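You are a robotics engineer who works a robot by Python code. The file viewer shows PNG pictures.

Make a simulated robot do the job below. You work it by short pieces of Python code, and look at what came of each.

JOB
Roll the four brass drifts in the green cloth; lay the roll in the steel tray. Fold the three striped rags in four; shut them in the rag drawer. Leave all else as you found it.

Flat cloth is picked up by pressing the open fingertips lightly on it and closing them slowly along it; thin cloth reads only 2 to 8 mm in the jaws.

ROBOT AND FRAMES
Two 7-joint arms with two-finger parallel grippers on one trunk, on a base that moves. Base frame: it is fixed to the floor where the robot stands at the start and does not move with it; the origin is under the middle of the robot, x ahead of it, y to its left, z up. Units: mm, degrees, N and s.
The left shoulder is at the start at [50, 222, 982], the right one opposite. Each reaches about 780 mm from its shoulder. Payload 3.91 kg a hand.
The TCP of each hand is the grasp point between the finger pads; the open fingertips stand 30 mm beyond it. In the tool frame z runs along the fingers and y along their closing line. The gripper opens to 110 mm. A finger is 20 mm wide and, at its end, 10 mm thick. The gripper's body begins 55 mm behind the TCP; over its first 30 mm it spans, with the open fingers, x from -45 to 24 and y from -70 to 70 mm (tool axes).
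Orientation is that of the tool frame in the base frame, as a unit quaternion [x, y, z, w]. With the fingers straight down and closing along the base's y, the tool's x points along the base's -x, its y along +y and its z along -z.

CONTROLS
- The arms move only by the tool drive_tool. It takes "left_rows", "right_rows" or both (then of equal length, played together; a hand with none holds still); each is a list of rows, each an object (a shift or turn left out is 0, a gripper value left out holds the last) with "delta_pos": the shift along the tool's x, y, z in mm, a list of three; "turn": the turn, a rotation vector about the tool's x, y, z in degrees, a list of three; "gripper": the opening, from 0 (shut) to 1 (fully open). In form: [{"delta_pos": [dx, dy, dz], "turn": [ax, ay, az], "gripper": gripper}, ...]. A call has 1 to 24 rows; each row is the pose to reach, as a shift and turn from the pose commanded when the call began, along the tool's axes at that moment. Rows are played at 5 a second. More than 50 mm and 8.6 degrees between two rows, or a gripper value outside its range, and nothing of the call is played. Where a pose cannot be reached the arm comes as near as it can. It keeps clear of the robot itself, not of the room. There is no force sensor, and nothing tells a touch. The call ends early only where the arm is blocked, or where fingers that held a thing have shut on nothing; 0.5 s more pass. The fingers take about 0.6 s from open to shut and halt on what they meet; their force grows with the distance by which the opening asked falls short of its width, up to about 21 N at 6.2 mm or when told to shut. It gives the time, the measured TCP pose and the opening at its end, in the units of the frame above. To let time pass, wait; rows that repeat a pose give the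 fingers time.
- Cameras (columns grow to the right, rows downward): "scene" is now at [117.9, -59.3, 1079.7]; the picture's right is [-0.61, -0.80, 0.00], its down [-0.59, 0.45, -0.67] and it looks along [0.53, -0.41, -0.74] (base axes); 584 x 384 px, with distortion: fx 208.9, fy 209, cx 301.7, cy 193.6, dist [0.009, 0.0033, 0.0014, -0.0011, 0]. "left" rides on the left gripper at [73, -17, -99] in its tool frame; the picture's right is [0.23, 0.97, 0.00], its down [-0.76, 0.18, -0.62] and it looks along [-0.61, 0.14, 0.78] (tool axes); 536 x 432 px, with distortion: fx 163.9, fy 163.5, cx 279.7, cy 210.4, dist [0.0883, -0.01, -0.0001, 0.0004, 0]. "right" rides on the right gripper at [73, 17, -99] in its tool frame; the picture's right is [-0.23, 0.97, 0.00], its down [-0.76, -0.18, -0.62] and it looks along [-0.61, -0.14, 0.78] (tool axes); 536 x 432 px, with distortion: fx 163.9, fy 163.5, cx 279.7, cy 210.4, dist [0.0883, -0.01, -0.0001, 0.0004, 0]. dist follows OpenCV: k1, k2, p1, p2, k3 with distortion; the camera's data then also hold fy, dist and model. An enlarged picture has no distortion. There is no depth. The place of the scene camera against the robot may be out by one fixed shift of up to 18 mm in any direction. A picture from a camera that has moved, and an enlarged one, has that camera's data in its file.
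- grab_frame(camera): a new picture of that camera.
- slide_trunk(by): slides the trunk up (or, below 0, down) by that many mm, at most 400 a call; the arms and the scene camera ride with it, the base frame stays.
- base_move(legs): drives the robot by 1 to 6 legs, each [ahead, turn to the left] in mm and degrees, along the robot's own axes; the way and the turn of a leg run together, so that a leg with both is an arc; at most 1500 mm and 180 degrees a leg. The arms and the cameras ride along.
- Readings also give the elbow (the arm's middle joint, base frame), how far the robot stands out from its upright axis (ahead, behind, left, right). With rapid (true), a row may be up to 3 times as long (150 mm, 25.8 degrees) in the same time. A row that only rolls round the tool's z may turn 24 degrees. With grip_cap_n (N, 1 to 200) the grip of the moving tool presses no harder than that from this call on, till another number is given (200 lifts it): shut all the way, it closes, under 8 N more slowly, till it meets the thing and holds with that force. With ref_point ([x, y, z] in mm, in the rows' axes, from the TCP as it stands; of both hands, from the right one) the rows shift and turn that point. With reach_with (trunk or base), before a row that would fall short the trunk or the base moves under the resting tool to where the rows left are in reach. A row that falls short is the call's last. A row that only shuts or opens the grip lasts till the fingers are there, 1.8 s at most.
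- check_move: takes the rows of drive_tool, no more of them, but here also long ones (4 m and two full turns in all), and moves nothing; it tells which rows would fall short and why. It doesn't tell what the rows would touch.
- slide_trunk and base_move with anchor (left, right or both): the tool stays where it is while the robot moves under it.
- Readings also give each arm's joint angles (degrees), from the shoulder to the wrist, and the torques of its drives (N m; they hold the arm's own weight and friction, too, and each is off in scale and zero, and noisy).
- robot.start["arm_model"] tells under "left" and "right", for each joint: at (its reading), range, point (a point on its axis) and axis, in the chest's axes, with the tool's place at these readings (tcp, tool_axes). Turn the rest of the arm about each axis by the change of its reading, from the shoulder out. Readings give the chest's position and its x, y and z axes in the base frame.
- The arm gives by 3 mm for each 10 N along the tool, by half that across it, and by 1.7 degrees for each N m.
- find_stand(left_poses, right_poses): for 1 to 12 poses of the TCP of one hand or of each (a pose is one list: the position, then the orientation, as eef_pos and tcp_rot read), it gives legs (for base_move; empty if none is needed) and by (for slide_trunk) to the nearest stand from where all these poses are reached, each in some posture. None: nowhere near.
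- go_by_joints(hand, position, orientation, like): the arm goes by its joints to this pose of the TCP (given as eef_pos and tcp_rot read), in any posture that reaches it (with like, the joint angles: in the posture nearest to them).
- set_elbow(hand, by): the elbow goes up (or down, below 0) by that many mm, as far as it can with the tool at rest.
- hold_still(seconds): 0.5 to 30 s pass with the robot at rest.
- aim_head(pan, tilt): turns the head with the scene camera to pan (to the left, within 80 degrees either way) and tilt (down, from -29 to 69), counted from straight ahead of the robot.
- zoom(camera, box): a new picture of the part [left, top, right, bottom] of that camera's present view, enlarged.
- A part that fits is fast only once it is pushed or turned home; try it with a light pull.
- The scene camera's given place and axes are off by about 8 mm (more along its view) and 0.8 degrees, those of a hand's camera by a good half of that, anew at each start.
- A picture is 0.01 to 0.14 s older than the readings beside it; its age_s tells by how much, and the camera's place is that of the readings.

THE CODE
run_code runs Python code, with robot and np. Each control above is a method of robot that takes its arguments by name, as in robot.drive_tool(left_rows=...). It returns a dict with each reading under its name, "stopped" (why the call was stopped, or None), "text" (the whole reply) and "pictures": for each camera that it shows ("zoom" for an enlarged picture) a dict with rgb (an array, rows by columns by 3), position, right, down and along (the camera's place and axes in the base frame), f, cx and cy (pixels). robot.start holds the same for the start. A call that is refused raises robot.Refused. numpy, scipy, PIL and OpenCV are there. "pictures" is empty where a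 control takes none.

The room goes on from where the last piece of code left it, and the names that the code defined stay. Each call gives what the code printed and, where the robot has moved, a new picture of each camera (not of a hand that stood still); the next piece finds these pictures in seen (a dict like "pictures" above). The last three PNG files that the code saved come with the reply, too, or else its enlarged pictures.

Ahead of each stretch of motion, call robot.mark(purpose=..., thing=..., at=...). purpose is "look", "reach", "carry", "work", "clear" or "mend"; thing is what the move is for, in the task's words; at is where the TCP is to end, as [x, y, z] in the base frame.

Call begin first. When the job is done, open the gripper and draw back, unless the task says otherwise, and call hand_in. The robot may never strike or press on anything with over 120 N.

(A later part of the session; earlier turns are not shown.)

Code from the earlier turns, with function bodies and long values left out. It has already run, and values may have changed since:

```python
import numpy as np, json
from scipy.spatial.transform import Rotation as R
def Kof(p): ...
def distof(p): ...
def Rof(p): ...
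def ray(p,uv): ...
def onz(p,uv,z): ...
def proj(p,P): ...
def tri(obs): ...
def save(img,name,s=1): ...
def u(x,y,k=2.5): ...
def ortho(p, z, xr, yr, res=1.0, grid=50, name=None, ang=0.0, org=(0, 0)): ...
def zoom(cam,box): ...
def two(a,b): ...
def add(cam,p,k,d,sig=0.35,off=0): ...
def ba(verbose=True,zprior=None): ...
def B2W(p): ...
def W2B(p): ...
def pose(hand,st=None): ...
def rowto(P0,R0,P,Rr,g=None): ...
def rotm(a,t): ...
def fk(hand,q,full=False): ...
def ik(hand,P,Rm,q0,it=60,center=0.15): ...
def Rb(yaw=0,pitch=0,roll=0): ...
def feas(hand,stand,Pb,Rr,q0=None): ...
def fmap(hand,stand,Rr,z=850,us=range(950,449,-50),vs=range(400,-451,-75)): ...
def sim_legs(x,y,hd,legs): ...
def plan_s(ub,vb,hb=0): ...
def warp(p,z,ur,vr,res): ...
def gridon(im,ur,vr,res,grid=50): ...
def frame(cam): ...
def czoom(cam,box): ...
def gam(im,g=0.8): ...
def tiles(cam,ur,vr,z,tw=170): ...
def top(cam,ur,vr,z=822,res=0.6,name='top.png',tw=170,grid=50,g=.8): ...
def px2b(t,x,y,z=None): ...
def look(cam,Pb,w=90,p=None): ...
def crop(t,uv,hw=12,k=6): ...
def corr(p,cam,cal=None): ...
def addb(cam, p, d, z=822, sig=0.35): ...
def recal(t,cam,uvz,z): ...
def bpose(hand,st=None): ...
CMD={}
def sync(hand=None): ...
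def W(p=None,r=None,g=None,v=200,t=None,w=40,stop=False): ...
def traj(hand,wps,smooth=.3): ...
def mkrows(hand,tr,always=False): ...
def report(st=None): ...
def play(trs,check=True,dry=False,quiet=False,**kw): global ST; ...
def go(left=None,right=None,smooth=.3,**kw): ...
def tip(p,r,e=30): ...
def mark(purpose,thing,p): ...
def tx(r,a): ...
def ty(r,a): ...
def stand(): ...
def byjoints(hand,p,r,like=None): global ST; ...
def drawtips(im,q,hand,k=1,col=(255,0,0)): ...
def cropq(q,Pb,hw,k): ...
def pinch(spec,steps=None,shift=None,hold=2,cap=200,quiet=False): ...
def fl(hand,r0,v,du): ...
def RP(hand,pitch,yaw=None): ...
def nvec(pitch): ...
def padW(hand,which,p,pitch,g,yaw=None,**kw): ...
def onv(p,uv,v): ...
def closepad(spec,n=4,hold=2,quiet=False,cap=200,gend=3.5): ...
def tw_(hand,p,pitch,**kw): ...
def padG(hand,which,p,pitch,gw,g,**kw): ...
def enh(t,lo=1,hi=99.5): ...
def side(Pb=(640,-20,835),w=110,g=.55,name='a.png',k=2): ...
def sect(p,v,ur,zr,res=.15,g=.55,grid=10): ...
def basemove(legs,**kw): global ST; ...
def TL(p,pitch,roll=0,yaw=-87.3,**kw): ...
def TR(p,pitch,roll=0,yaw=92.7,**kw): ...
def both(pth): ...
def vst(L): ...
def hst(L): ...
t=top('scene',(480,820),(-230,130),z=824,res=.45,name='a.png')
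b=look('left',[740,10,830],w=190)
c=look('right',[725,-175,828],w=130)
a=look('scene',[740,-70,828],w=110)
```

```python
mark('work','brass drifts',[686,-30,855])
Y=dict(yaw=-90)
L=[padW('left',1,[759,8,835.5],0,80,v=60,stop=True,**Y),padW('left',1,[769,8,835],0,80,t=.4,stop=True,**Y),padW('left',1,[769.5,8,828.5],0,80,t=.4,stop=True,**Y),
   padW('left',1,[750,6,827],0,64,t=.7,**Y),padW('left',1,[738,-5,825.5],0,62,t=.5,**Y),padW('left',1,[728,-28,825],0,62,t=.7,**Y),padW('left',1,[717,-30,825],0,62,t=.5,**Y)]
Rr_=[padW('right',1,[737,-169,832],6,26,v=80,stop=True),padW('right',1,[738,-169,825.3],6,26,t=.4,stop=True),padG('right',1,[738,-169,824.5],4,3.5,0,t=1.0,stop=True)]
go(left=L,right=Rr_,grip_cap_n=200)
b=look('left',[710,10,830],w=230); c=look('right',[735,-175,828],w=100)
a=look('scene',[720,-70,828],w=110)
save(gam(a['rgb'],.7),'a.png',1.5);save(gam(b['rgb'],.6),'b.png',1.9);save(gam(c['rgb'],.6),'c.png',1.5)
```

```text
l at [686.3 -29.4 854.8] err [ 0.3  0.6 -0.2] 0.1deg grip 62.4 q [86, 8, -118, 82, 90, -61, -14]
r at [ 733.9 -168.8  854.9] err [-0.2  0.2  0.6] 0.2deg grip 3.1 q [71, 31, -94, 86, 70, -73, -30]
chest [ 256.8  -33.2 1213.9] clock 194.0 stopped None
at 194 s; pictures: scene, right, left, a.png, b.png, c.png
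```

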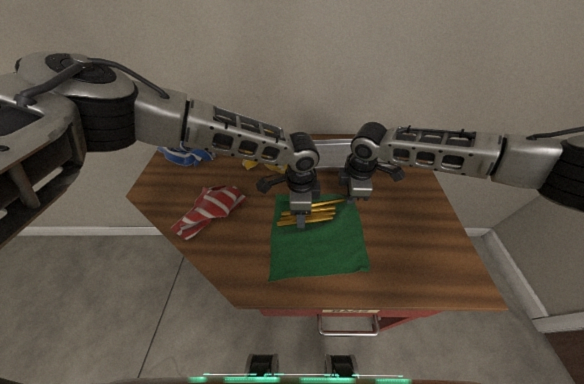

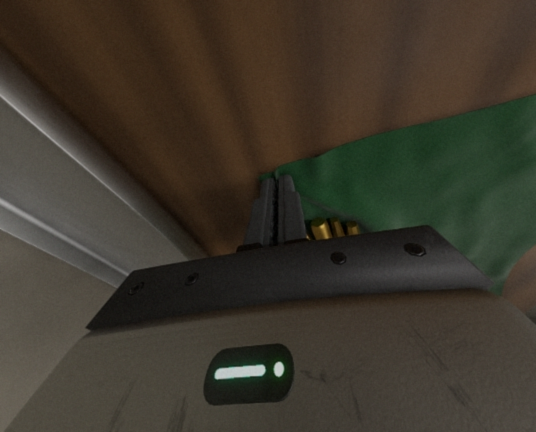

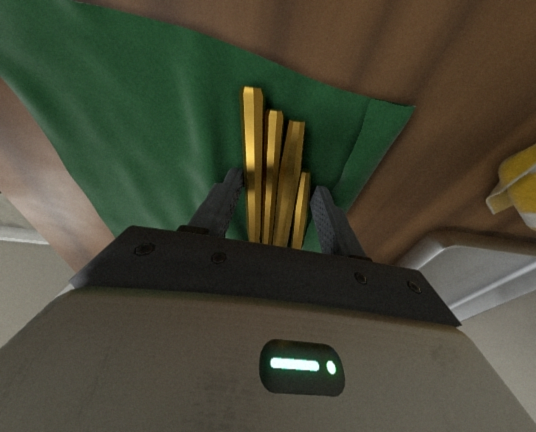

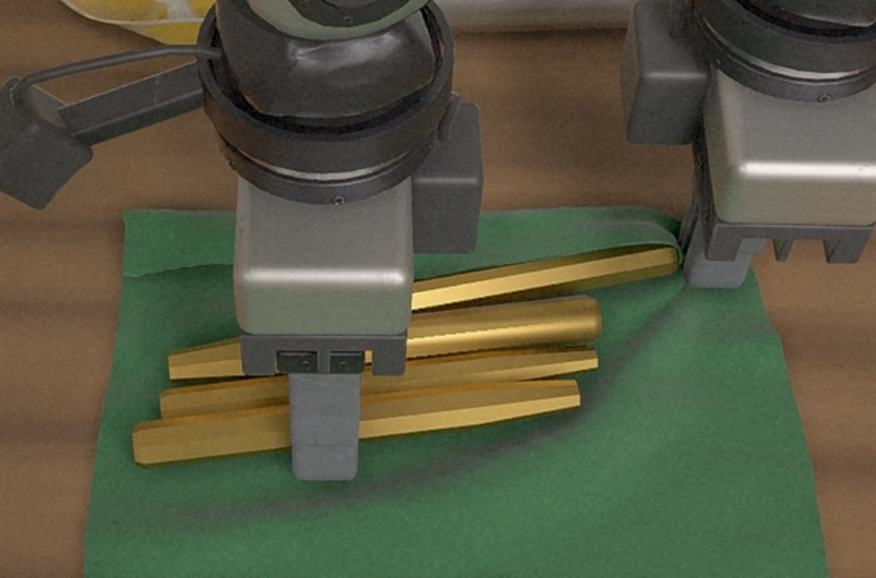

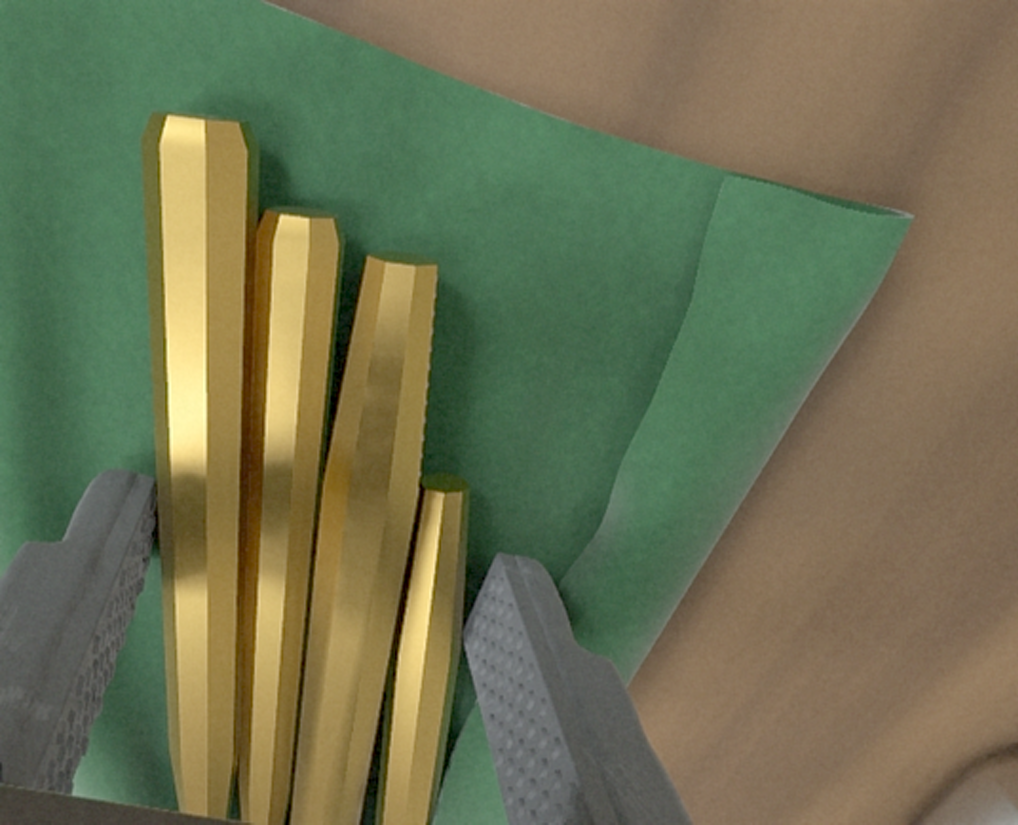

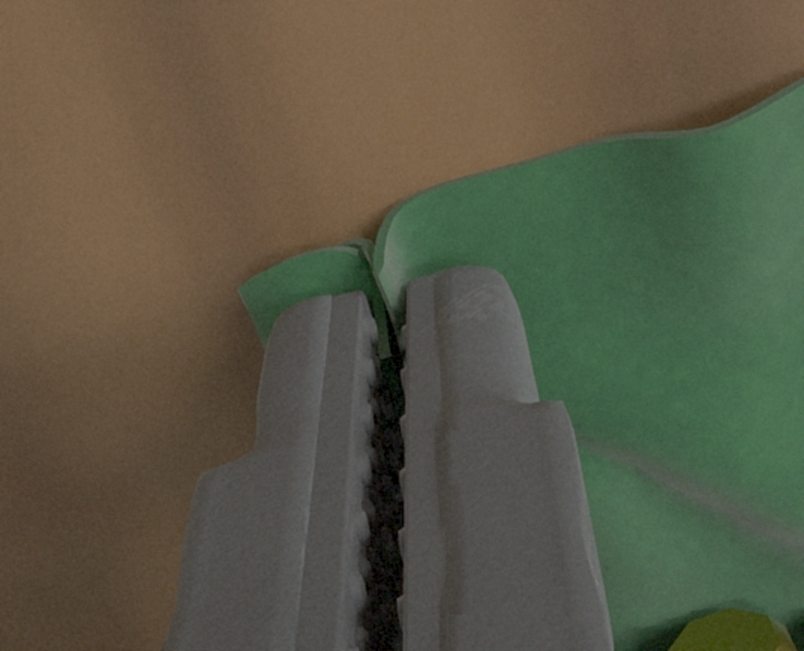

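```python
t=top('scene',(480,820),(-230,130),z=828,res=.45,name='a.png')
t2=top('left',(630,780),(-120,70),z=829,res=.25,name='b.png',grid=20)
t3=top('right',(630,780),(-210,-90),z=826,res=.25,name='c.png',grid=20,g=.6)
```

```text
at 194 s; pictures: a.png, b.png, c.png
```

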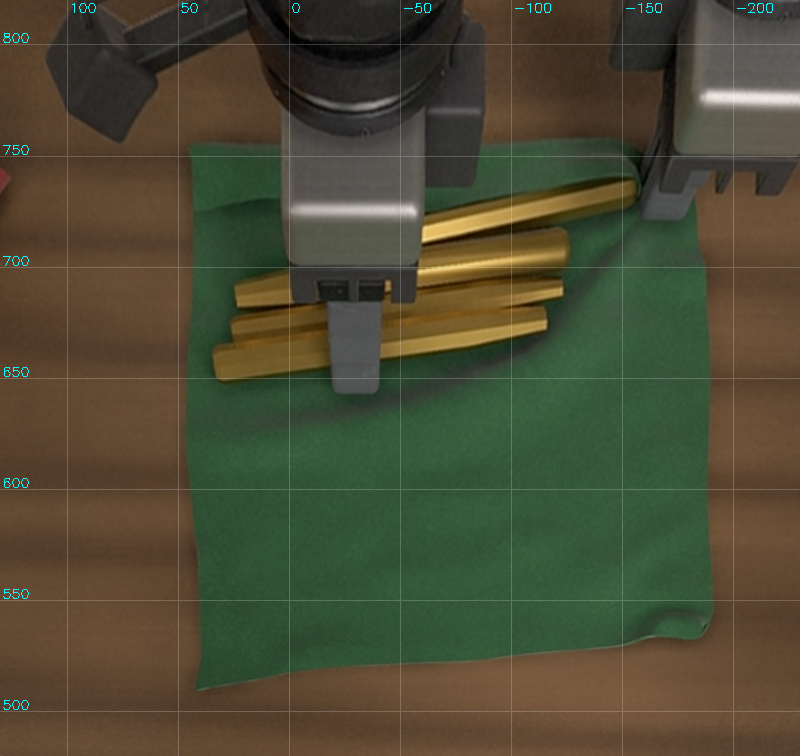

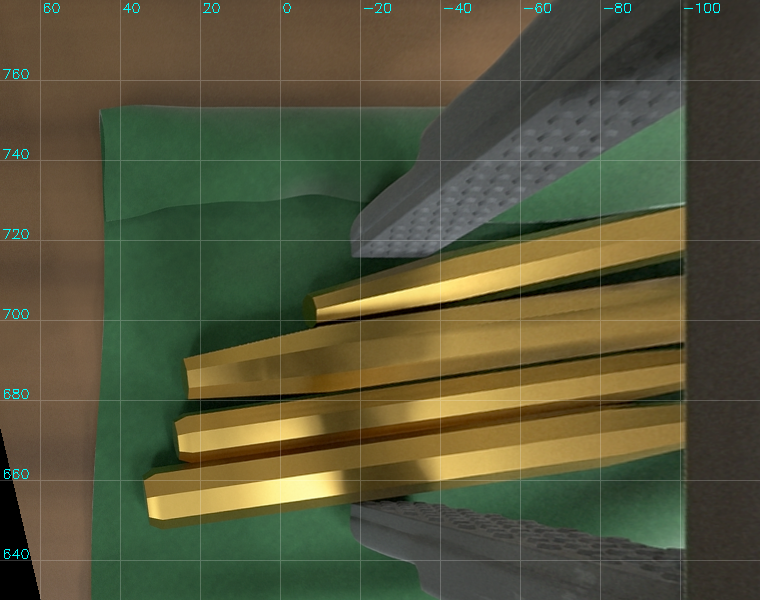

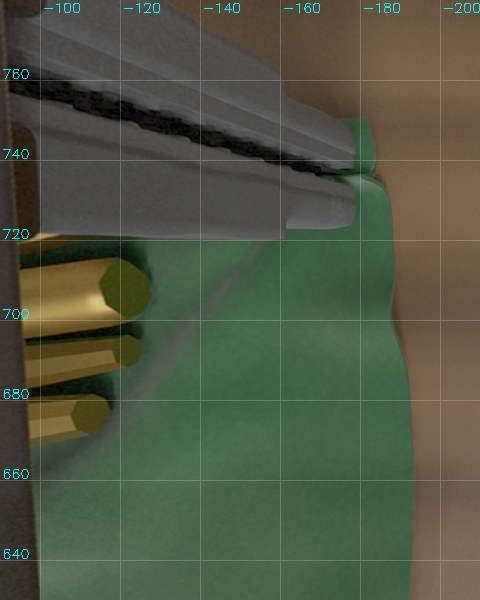

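```python
mark('work','brass drifts',[677,14,855])
L=[tw_('left',[685,-28,846],0,v=90,g=62,**Y),tw_('left',[673,48,848],0,g=11,v=120,**Y),tw_('left',[673,48,824.8],0,v=70,stop=True,**Y),
   tw_('left',[677,14,824.8],0,v=45,stop=True,**Y),tw_('left',[680,22,832],0,v=60,**Y),tw_('left',[700,34,850],0,v=100,g=18,**Y),padW('left',1,[745,36,842],3,26,v=100,**Y)]
P0=CMD['right'][0].copy()
Rr_=[W(P0+[-2,11,0.5],v=25,stop=True),W(P0+[0,2,6],v=40),W(P0+[12,-3,22],v=50),W(P0+[28,-4,26],v=50)]
go(left=L,right=Rr_)
t=top('scene',(480,820),(-230,130),z=828,res=.45,name='a.png')
b=look('left',[725,30,826],w=130); c=look('right',[745,-175,835],w=130)
save(gam(b['rgb'],.6),'b.png',1.7);save(gam(c['rgb'],.6),'c.png',1.5)
```

```text
l at [730.6  36.5 871.4] err [0.2 0.5 0.1] 0.3deg grip 25.0 q [89, 17, -118, 82, 90, -60, -24]
r at [ 761.9 -172.6  880.4] err [-0.3  0.4  0.1] 0.2deg grip 3.1 q [74, 29, -93, 81, 74, -75, -35]
chest [ 256.8  -33.3 1213.1] clock 198.6 stopped None
at 199 s; pictures: scene, right, left, a.png, b.png, c.png
```

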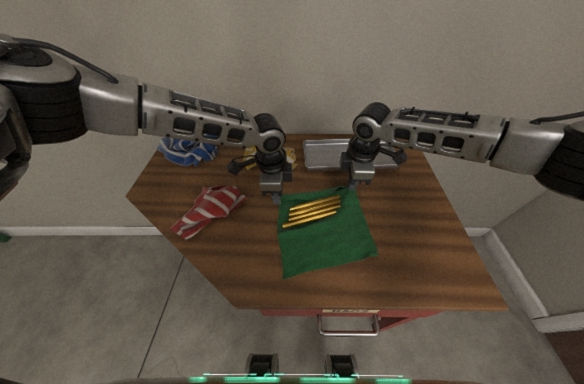

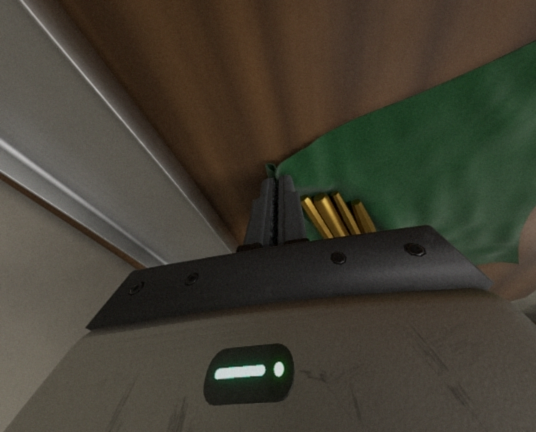

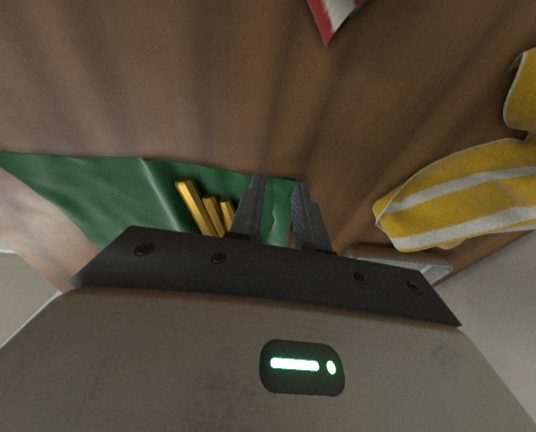

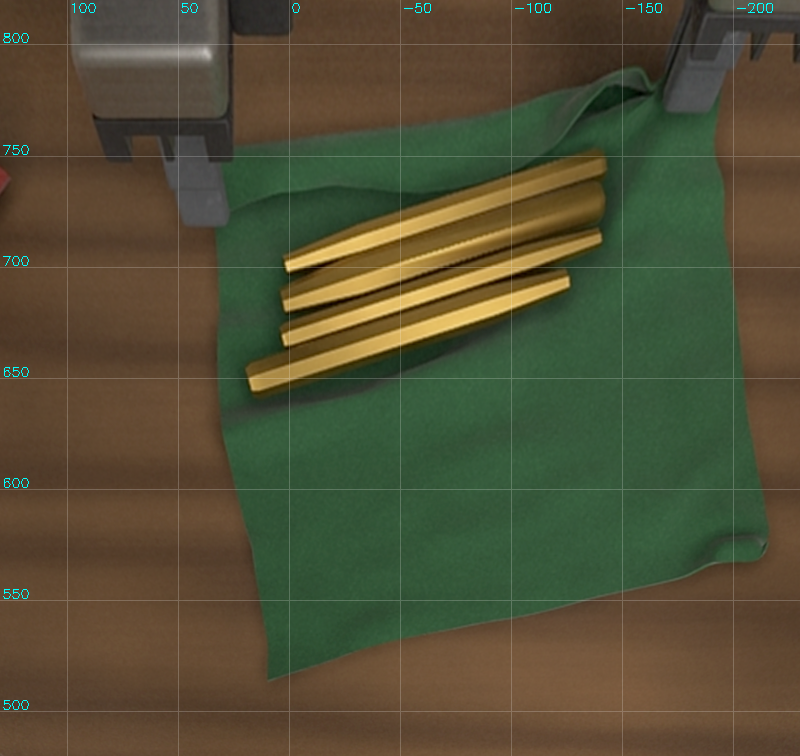

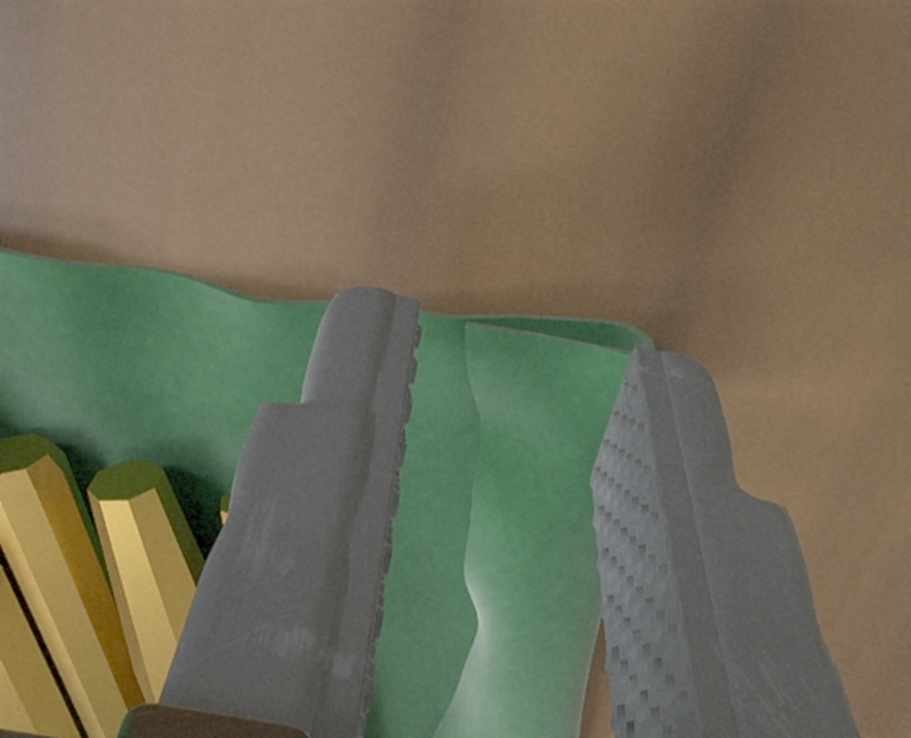

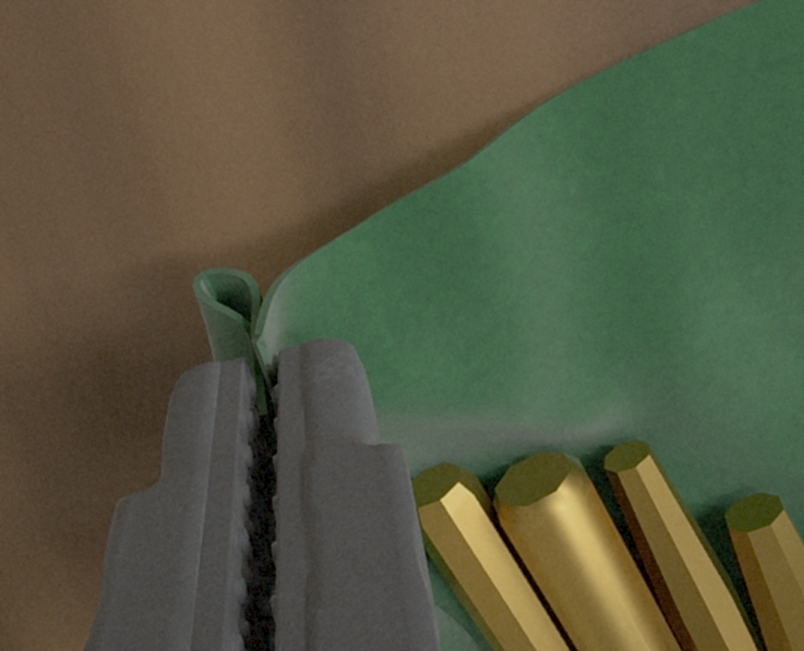

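```python
def FR(yaw):
    c_,s_=np.cos(np.radians(yaw)),np.sin(np.radians(yaw))
    return lambda a,s,z: np.array([a*c_-s*s_,a*s_+s*c_,z])
F=FR(17)
mark('work','brass drifts',F(632,-195,855))
Y17=dict(yaw=-73)
L=[tw_('left',[690,36,846],0,v=110,g=10,yaw=-80),tw_('left',F(632,-157,843),0,g=0,v=110,**Y17),tw_('left',F(632,-157,825.5),0,v=70,stop=True,**Y17),
   tw_('left',F(632,-195,825.5),0,v=45,stop=True,**Y17),tw_('left',F(634,-186,834),0,v=60,**Y17),tw_('left',[685,16,850],0,v=100,g=14,**Y17),padW('left',1,[745,22,842],2,26,v=100,yaw=-80)]
P0=CMD['right'][0].copy()
Rr_=[W(P0+[0,-2,-14],v=40,stop=True),W(P0+[6,-2,-14],g=24,t=.6,stop=True),W(P0+[6,-6,12],v=60)]
go(left=L,right=Rr_)
t=top('scene',(480,820),(-230,130),z=826,res=.45,name='a.png')
b=look('left',[725,20,826],w=130); c=look('right',[765,-185,828],w=130)
save(gam(b['rgb'],.6),'b.png',1.7);save(gam(c['rgb'],.6),'c.png',1.5)
```

```text
l at [731.3  22.1 871.5] err [ 0.3  0.1 -0. ] 0.3deg grip 26.9 q [88, 15, -117, 80, 91, -61, -14]
r at [ 767.9 -179.1  892.2] err [-0.3 -0.1 -0.1] 0.2deg grip 24.2 q [75, 30, -92, 80, 76, -76, -36]
chest [ 256.8  -33.3 1213.6] clock 203.1 stopped None
at 203 s; pictures: scene, right, left, a.png, b.png, c.png
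```

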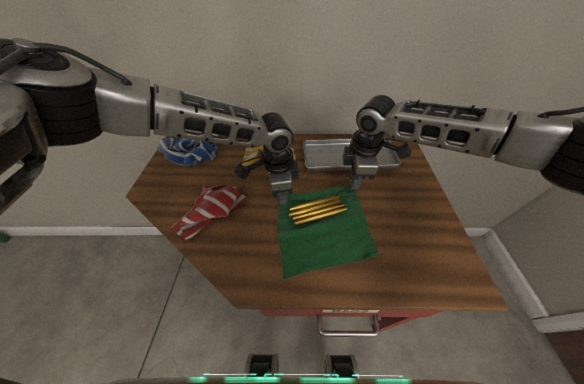

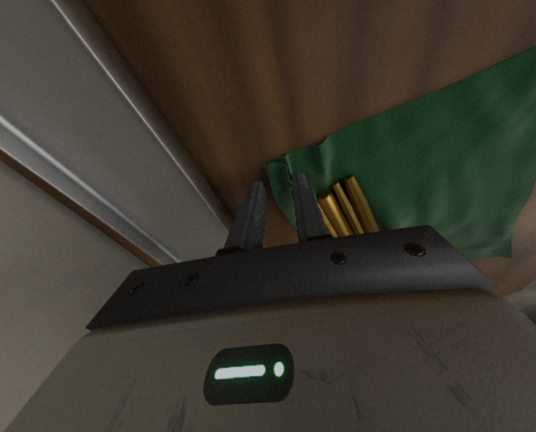

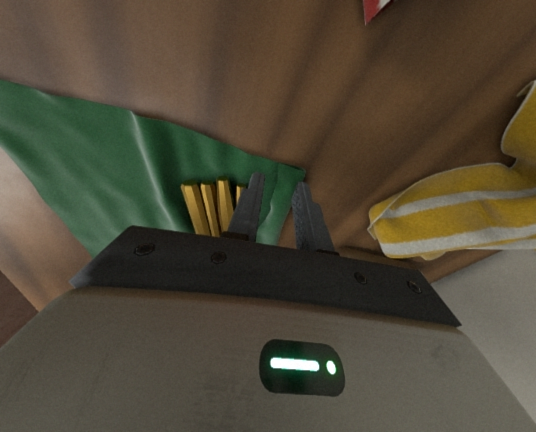

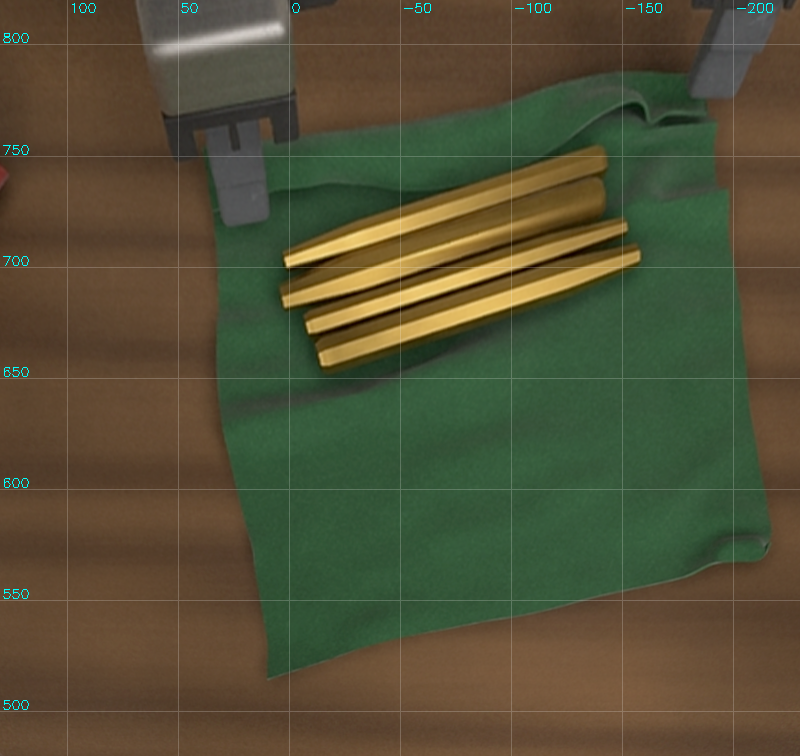

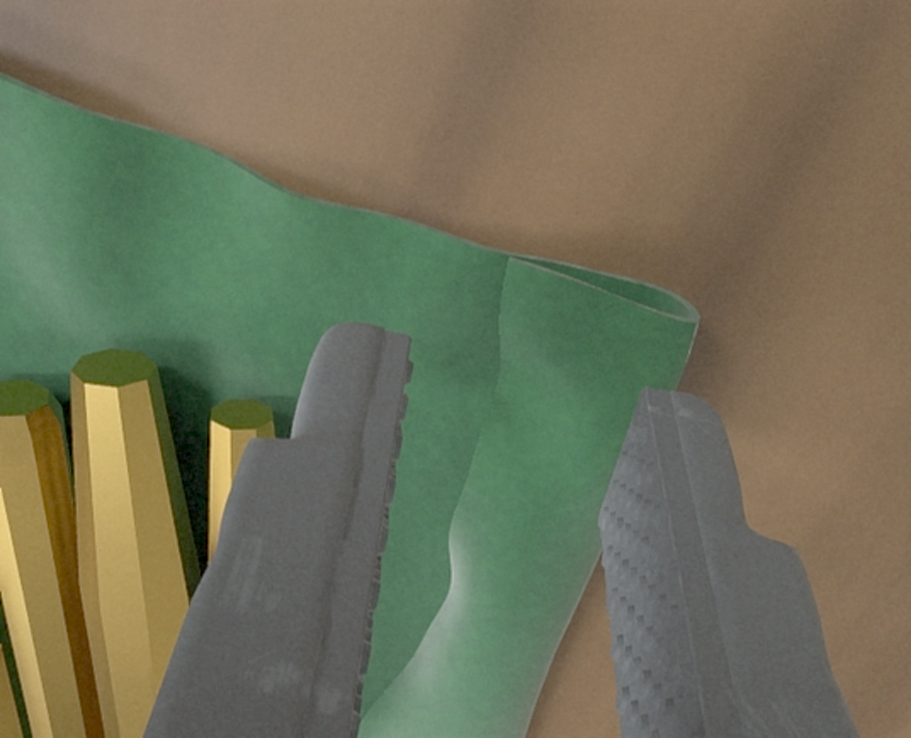

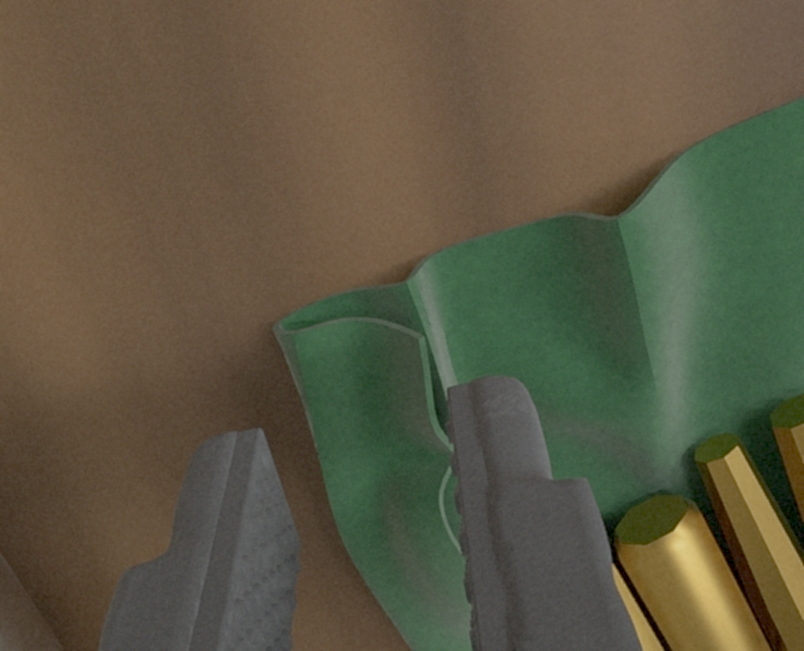

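```python
for nm,(x,y) in dict(corner=(510,258),e1=(497,390),e2=(452,550),fold=(697,320),fold2=(600,550)).items():
    print(nm,[np.round(W2B(onz(b,[[x/1.7,y/1.7]],z)[0])[:2],1).tolist() for z in (821,824,827)])
for nm,(x,y) in dict(corner=(423,337),e=(433,420),e2=(448,450),ridge=(410,280),fold=(277,327),ridge2=(620,217)).items():
    print('R',nm,[np.round(W2B(onz(c,[[x/1.5,y/1.5]],z)[0])[:2],1).tolist() for z in (820,824,828,832,836)])
a=look('scene',[765,-180,826],w=40);save(gam(a['rgb'],.6),'a.png',1.5)
for z in (824,828,832,836):
    print(z,[np.round(proj(a,onz(c,[[x/1.5,y/1.5]],z))[0]*1.5).tolist() for x,y in [(423,337),(410,280),(277,327)]])
```

```text
corner [[726.9, 34.5], [726.3, 35.6], [725.8, 36.8]]
e1 [[732.9, 16.0], [732.2, 17.5], [731.5, 19.0]]
e2 [[737.4, -12.6], [736.6, -10.5], [735.8, -8.4]]
fold [[753.8, 36.3], [752.7, 37.4], [751.6, 38.5]]
fold2 [[758.8, -3.8], [757.5, -1.9], [756.3, 0.0]]
R corner [[764.0, -177.9], [763.5, -179.6], [763.0, -181.3], [762.5, -183.0], [761.9, -184.7]]
R e [[765.8, -162.2], [765.2, -164.2], [764.7, -166.3], [764.1, -168.4], [763.5, -170.5]]
R e2 [[764.5, -155.6], [763.9, -157.8], [763.4, -160.0], [762.8, -162.3], [762.3, -164.5]]
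R ridge [[763.9, -188.1], [763.4, -189.5], [762.9, -191.0], [762.3, -192.4], [761.8, -193.9]]
R fold [[788.0, -185.2], [786.9, -186.7], [785.8, -188.3], [784.7, -189.8], [783.6, -191.3]]
R ridge2 [[729.6, -190.4], [729.9, -191.8], [730.2, -193.2], [730.5, -194.6], [730.8, -196.0]]
824 [[425.0, 307.0], [498.0, 308.0], [452.0, 176.0]]
828 [[443.0, 292.0], [515.0, 292.0], [469.0, 163.0]]
832 [[462.0, 276.0], [532.0, 277.0], [487.0, 151.0]]
836 [[481.0, 260.0], [550.0, 261.0], [505.0, 138.0]]
at 203 s; pictures: a.png
```

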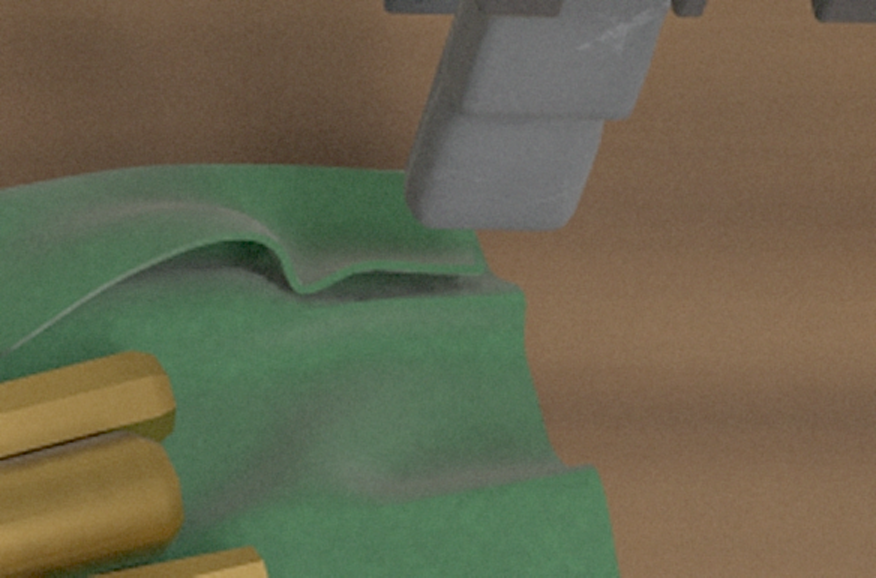

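```python
mark('reach','green cloth',[745,27,855])
yl=dict(yaw=-76);yr=dict(yaw=92)
def padF(hand,which,p,pitch,g,yaw=None,gw=None,**kw):
    """pad tip edge (far +1 / near -1) at p; pitch about the hand's own x axis, any yaw"""
    y0=-90 if hand=='left' else 90
    yaw=y0 if yaw is None else yaw
    Z=R.from_euler('z',yaw-y0,degrees=True);r=Z*Rb(y0,pitch,kw.pop('roll',0));n=r.apply([0,1,0]);n=n*np.sign(n@Z.apply([1,0,0]))
    c=np.array(p,float)-which*(g if gw is None else gw)/2*n
    return W(tip(c,r),r,g,**kw)
L=[padF('left',1,[746,29,832],4,26,v=60,stop=True,**yl),padF('left',1,[746,29,825.3],4,26,t=.4,stop=True,**yl),padF('left',1,[746,29,823.7],4,0,gw=3.5,t=1.0,stop=True,**yl),W(t=.4,stop=True)]
Rr_=[padF('right',1,[774,-174,838],-4,22,v=80,stop=True,**yr),padF('right',1,[774,-174,830.3],-4,22,t=.4,stop=True,**yr),padF('right',1,[774,-174,831.3],-4,0,gw=3.5,t=1.0,stop=True,**yr),W(t=.4,stop=True)]
go(left=L,right=Rr_)
go(left=[W(CMD['left'][0]+[3,1,16],v=40)],right=[W(CMD['right'][0]+[6,0,14],v=40)])
a=look('scene',[750,-70,828],w=110)
b=look('left',[745,25,832],w=100); c=look('right',[775,-180,835],w=100)
save(gam(a['rgb'],.7),'a.png',1.5);save(gam(b['rgb'],.6),'b.png',1.5);save(gam(c['rgb'],.6),'c.png',1.5)
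```

```text
l at [742.   27.7 853.6] err [-0.2 -0.4  0.1] 0.1deg grip 3.1 q [86, 14, -118, 77, 88, -60, -10]
r at [ 773.9 -173.2  861.2] err [-0.4  0.8 -0.1] 0.3deg grip 2.0 q [72, 23, -92, 66, 81, -78, -48]
chest [ 256.6  -33.3 1213.6] clock 205.8 stopped None
l at [745.6  29.  869.4] err [ 0.3 -0.1 -0.1] 0.1deg grip 1.6 q [88, 14, -117, 78, 89, -61, -11]
r at [ 780.3 -173.7  875.3] err [-0.   0.3 -0. ] 0.3deg grip 2.0 q [74, 23, -91, 65, 82, -80, -49]
chest [ 256.8  -33.3 1213.6] clock 207.1 stopped None
at 207 s; pictures: scene, right, left, a.png, b.png, c.png
```

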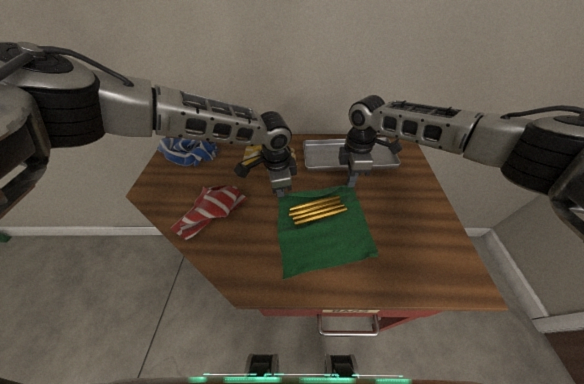

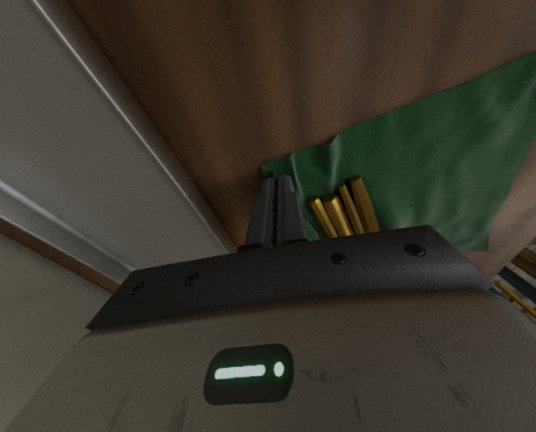

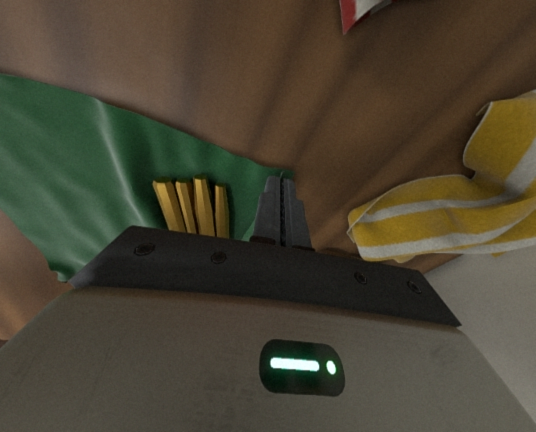

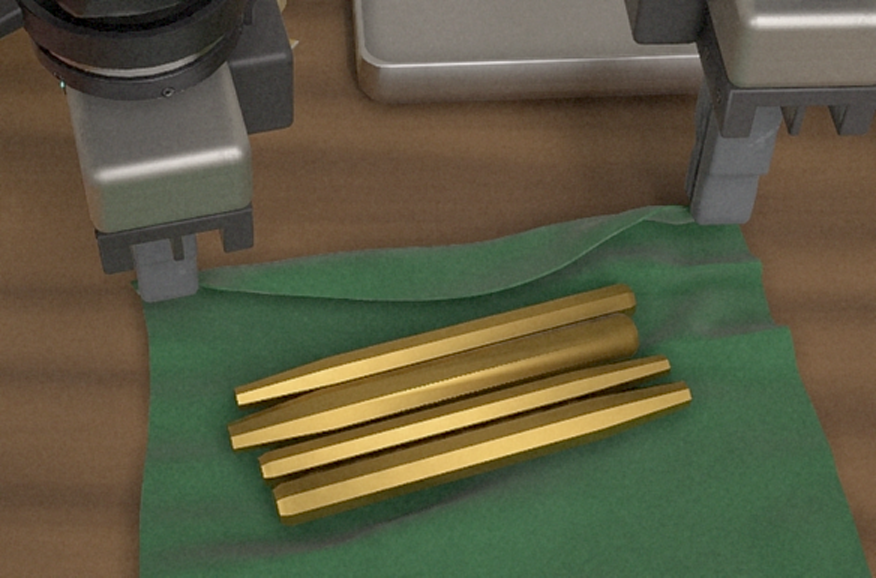

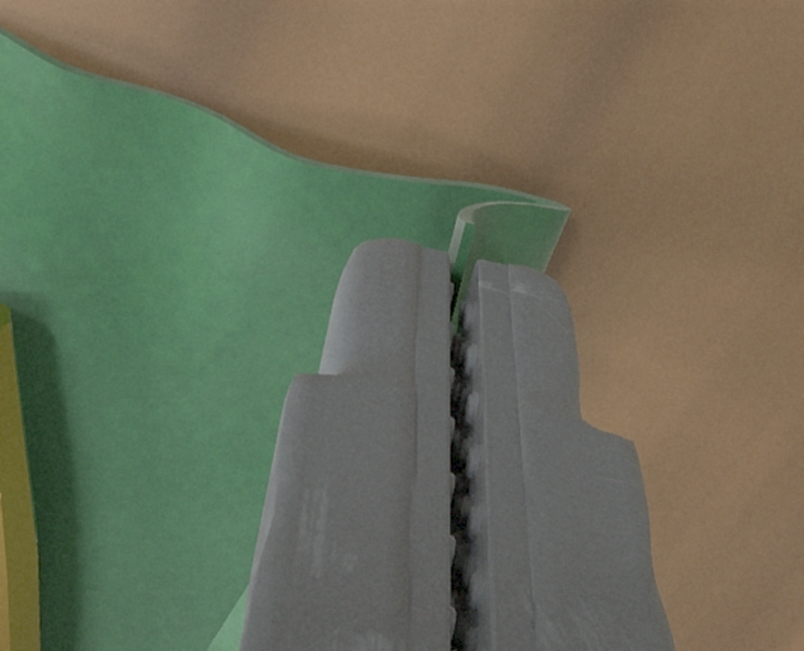

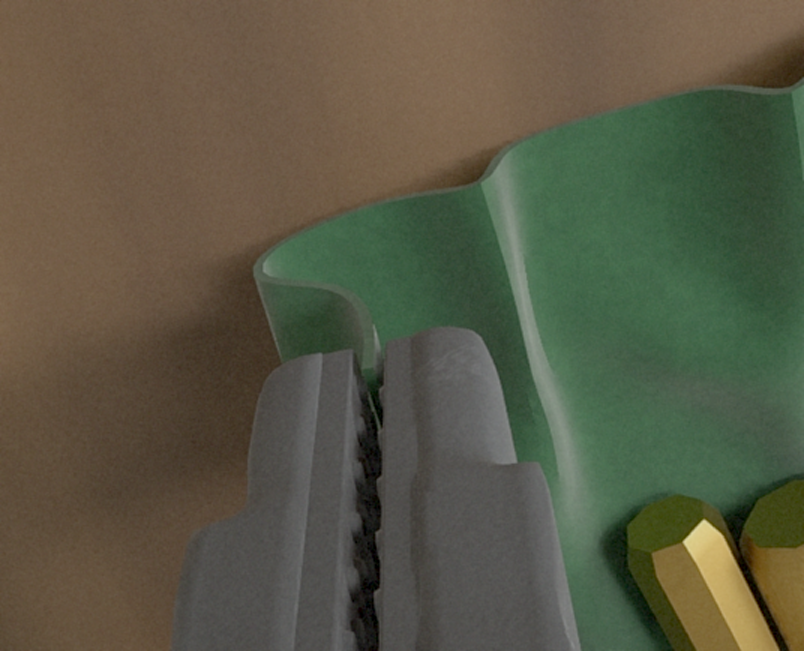

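```python
F=FR(12)
def tipF(hand,p,pitch=0,fy=0,roll=0,**kw):
    y0=-90 if hand=='left' else 90
    r=R.from_euler('z',fy,degrees=True)*Rb(y0,pitch,roll);return W(tip(p,r),r,**kw)
mark('work','green cloth',F(612,-117,855))
L=[tipF('left',F(735,-121,862),0,12,v=80),tipF('left',F(700,-118,880),0,12,v=90),tipF('left',F(655,-117,870),0,12,v=90),tipF('left',F(620,-117,846),0,12,v=70),tipF('left',F(611,-117,825),0,12,v=50)]
Rr_=[tipF('right',F(722,-333,862),0,12,v=80),tipF('right',F(692,-333,874),0,12,v=90),tipF('right',F(652,-333,867),0,12,v=90),tipF('right',F(619,-333,846),0,12,v=70),tipF('right',F(610,-333,825),0,12,v=50)]
for a_,b_,t_ in zip(L,Rr_,(.5,.5,.6,.7,.6)): a_['t']=b_['t']=t_;a_['v']=b_['v']=200
go(left=L,right=Rr_)
t=top('scene',(480,820),(-260,100),z=828,res=.45,name='a.png')
b=look('left',F(640,-125,830),w=150); c=look('right',F(640,-325,830),w=150)
save(gam(b['rgb'],.6),'b.png',1.5);save(gam(c['rgb'],.6),'c.png',1.5)
```

```text
l at [622.1  12.5 855.3] err [ 0.2 -0.1  0.3] 0.3deg grip 1.6 q [88, 17, -121, 102, 80, -59, 11]
r at [ 667.2 -198.4  857.4] err [1.3 0.4 2.4] 0.4deg grip 2.0 q [69, 41, -96, 101, 70, -74, -38]
chest [ 256.5  -33.3 1218.4] clock 210.8 stopped None
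at 211 s; pictures: scene, right, left, a.png, b.png, c.png
```

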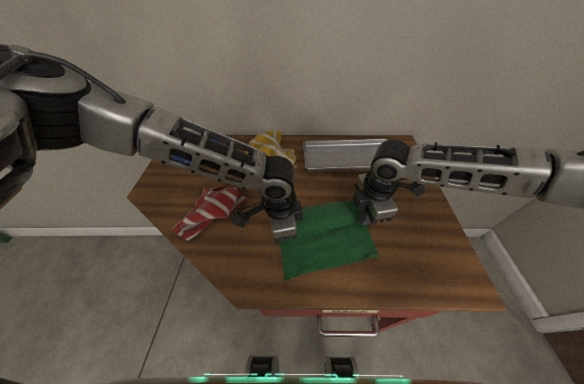

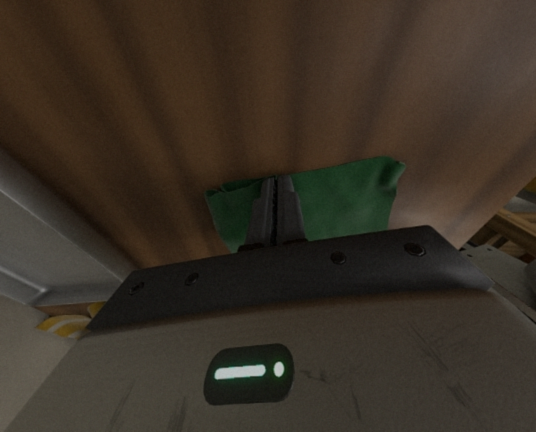

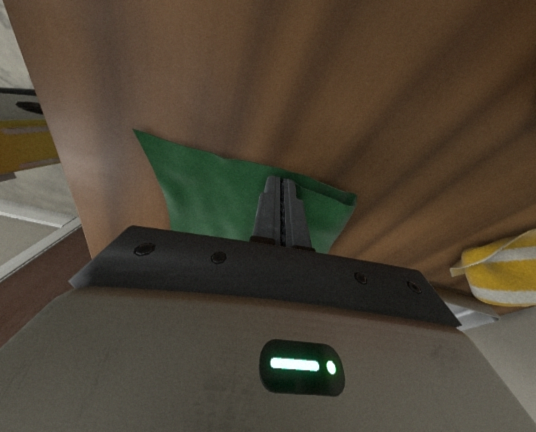

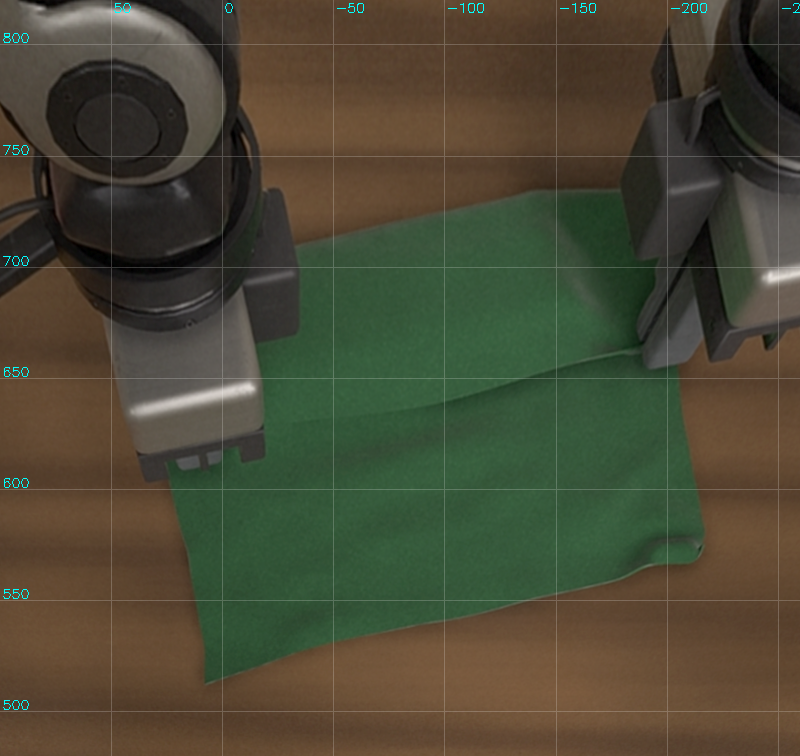

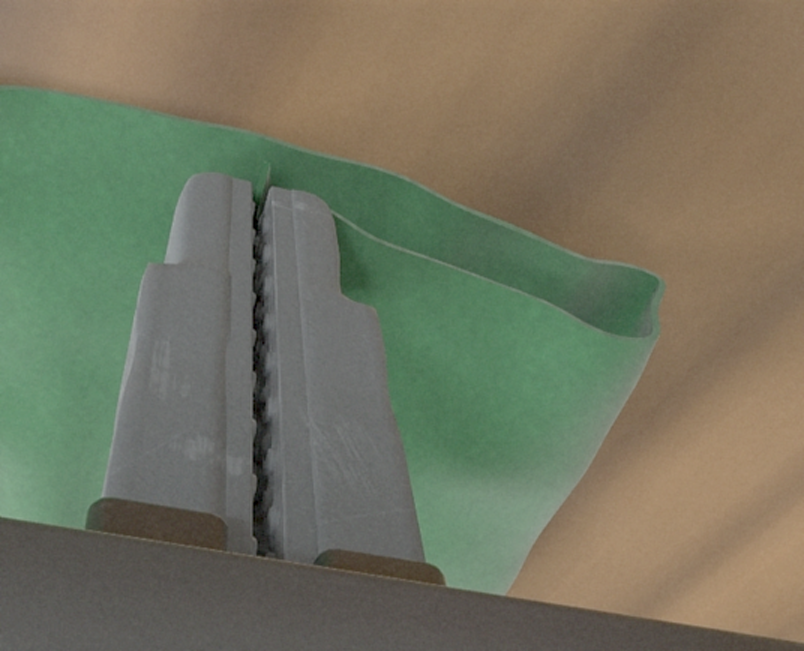

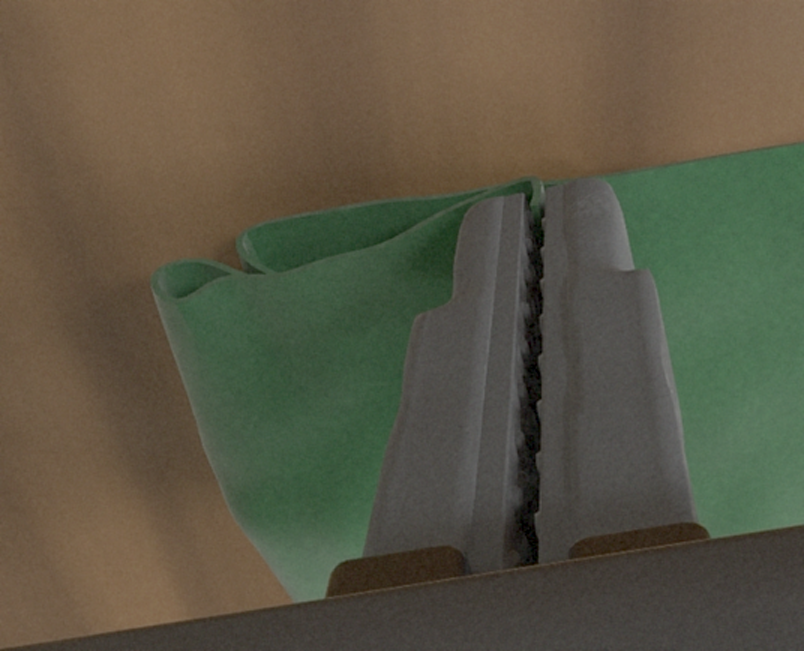

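```python
mark('work','green cloth',F(645,-117,853))
go(left=[tipF('left',F(618,-116,822.8),0,12,t=.3),tipF('left',F(646,-116,822.8),0,12,t=1.2)],right=[tipF('right',F(617,-334,822.8),0,12,t=.3),tipF('right',F(646,-334,822.8),0,12,t=1.2)])
a=look('scene',[680,-95,828],w=120);save(gam(a['rgb'],.6),'a.png',1.5)
b=look('left',F(650,-125,830),w=150); c=look('right',F(650,-325,830),w=150)
save(gam(b['rgb'],.6),'b.png',1.5);save(gam(c['rgb'],.6),'c.png',1.5)
```

```text
l at [654.7  19.8 853.6] err [-1.3 -1.   0.8] 0.3deg grip 1.2 q [87, 17, -120, 95, 84, -59, 2]
r at [ 699.6 -191.2  854.9] err [-1.7  1.2  2.1] 0.3deg grip 2.0 q [69, 36, -94, 92, 73, -74, -44]
chest [ 255.9  -33.2 1218.2] clock 212.9 stopped None
at 213 s; pictures: scene, right, left, a.png, b.png, c.png
```

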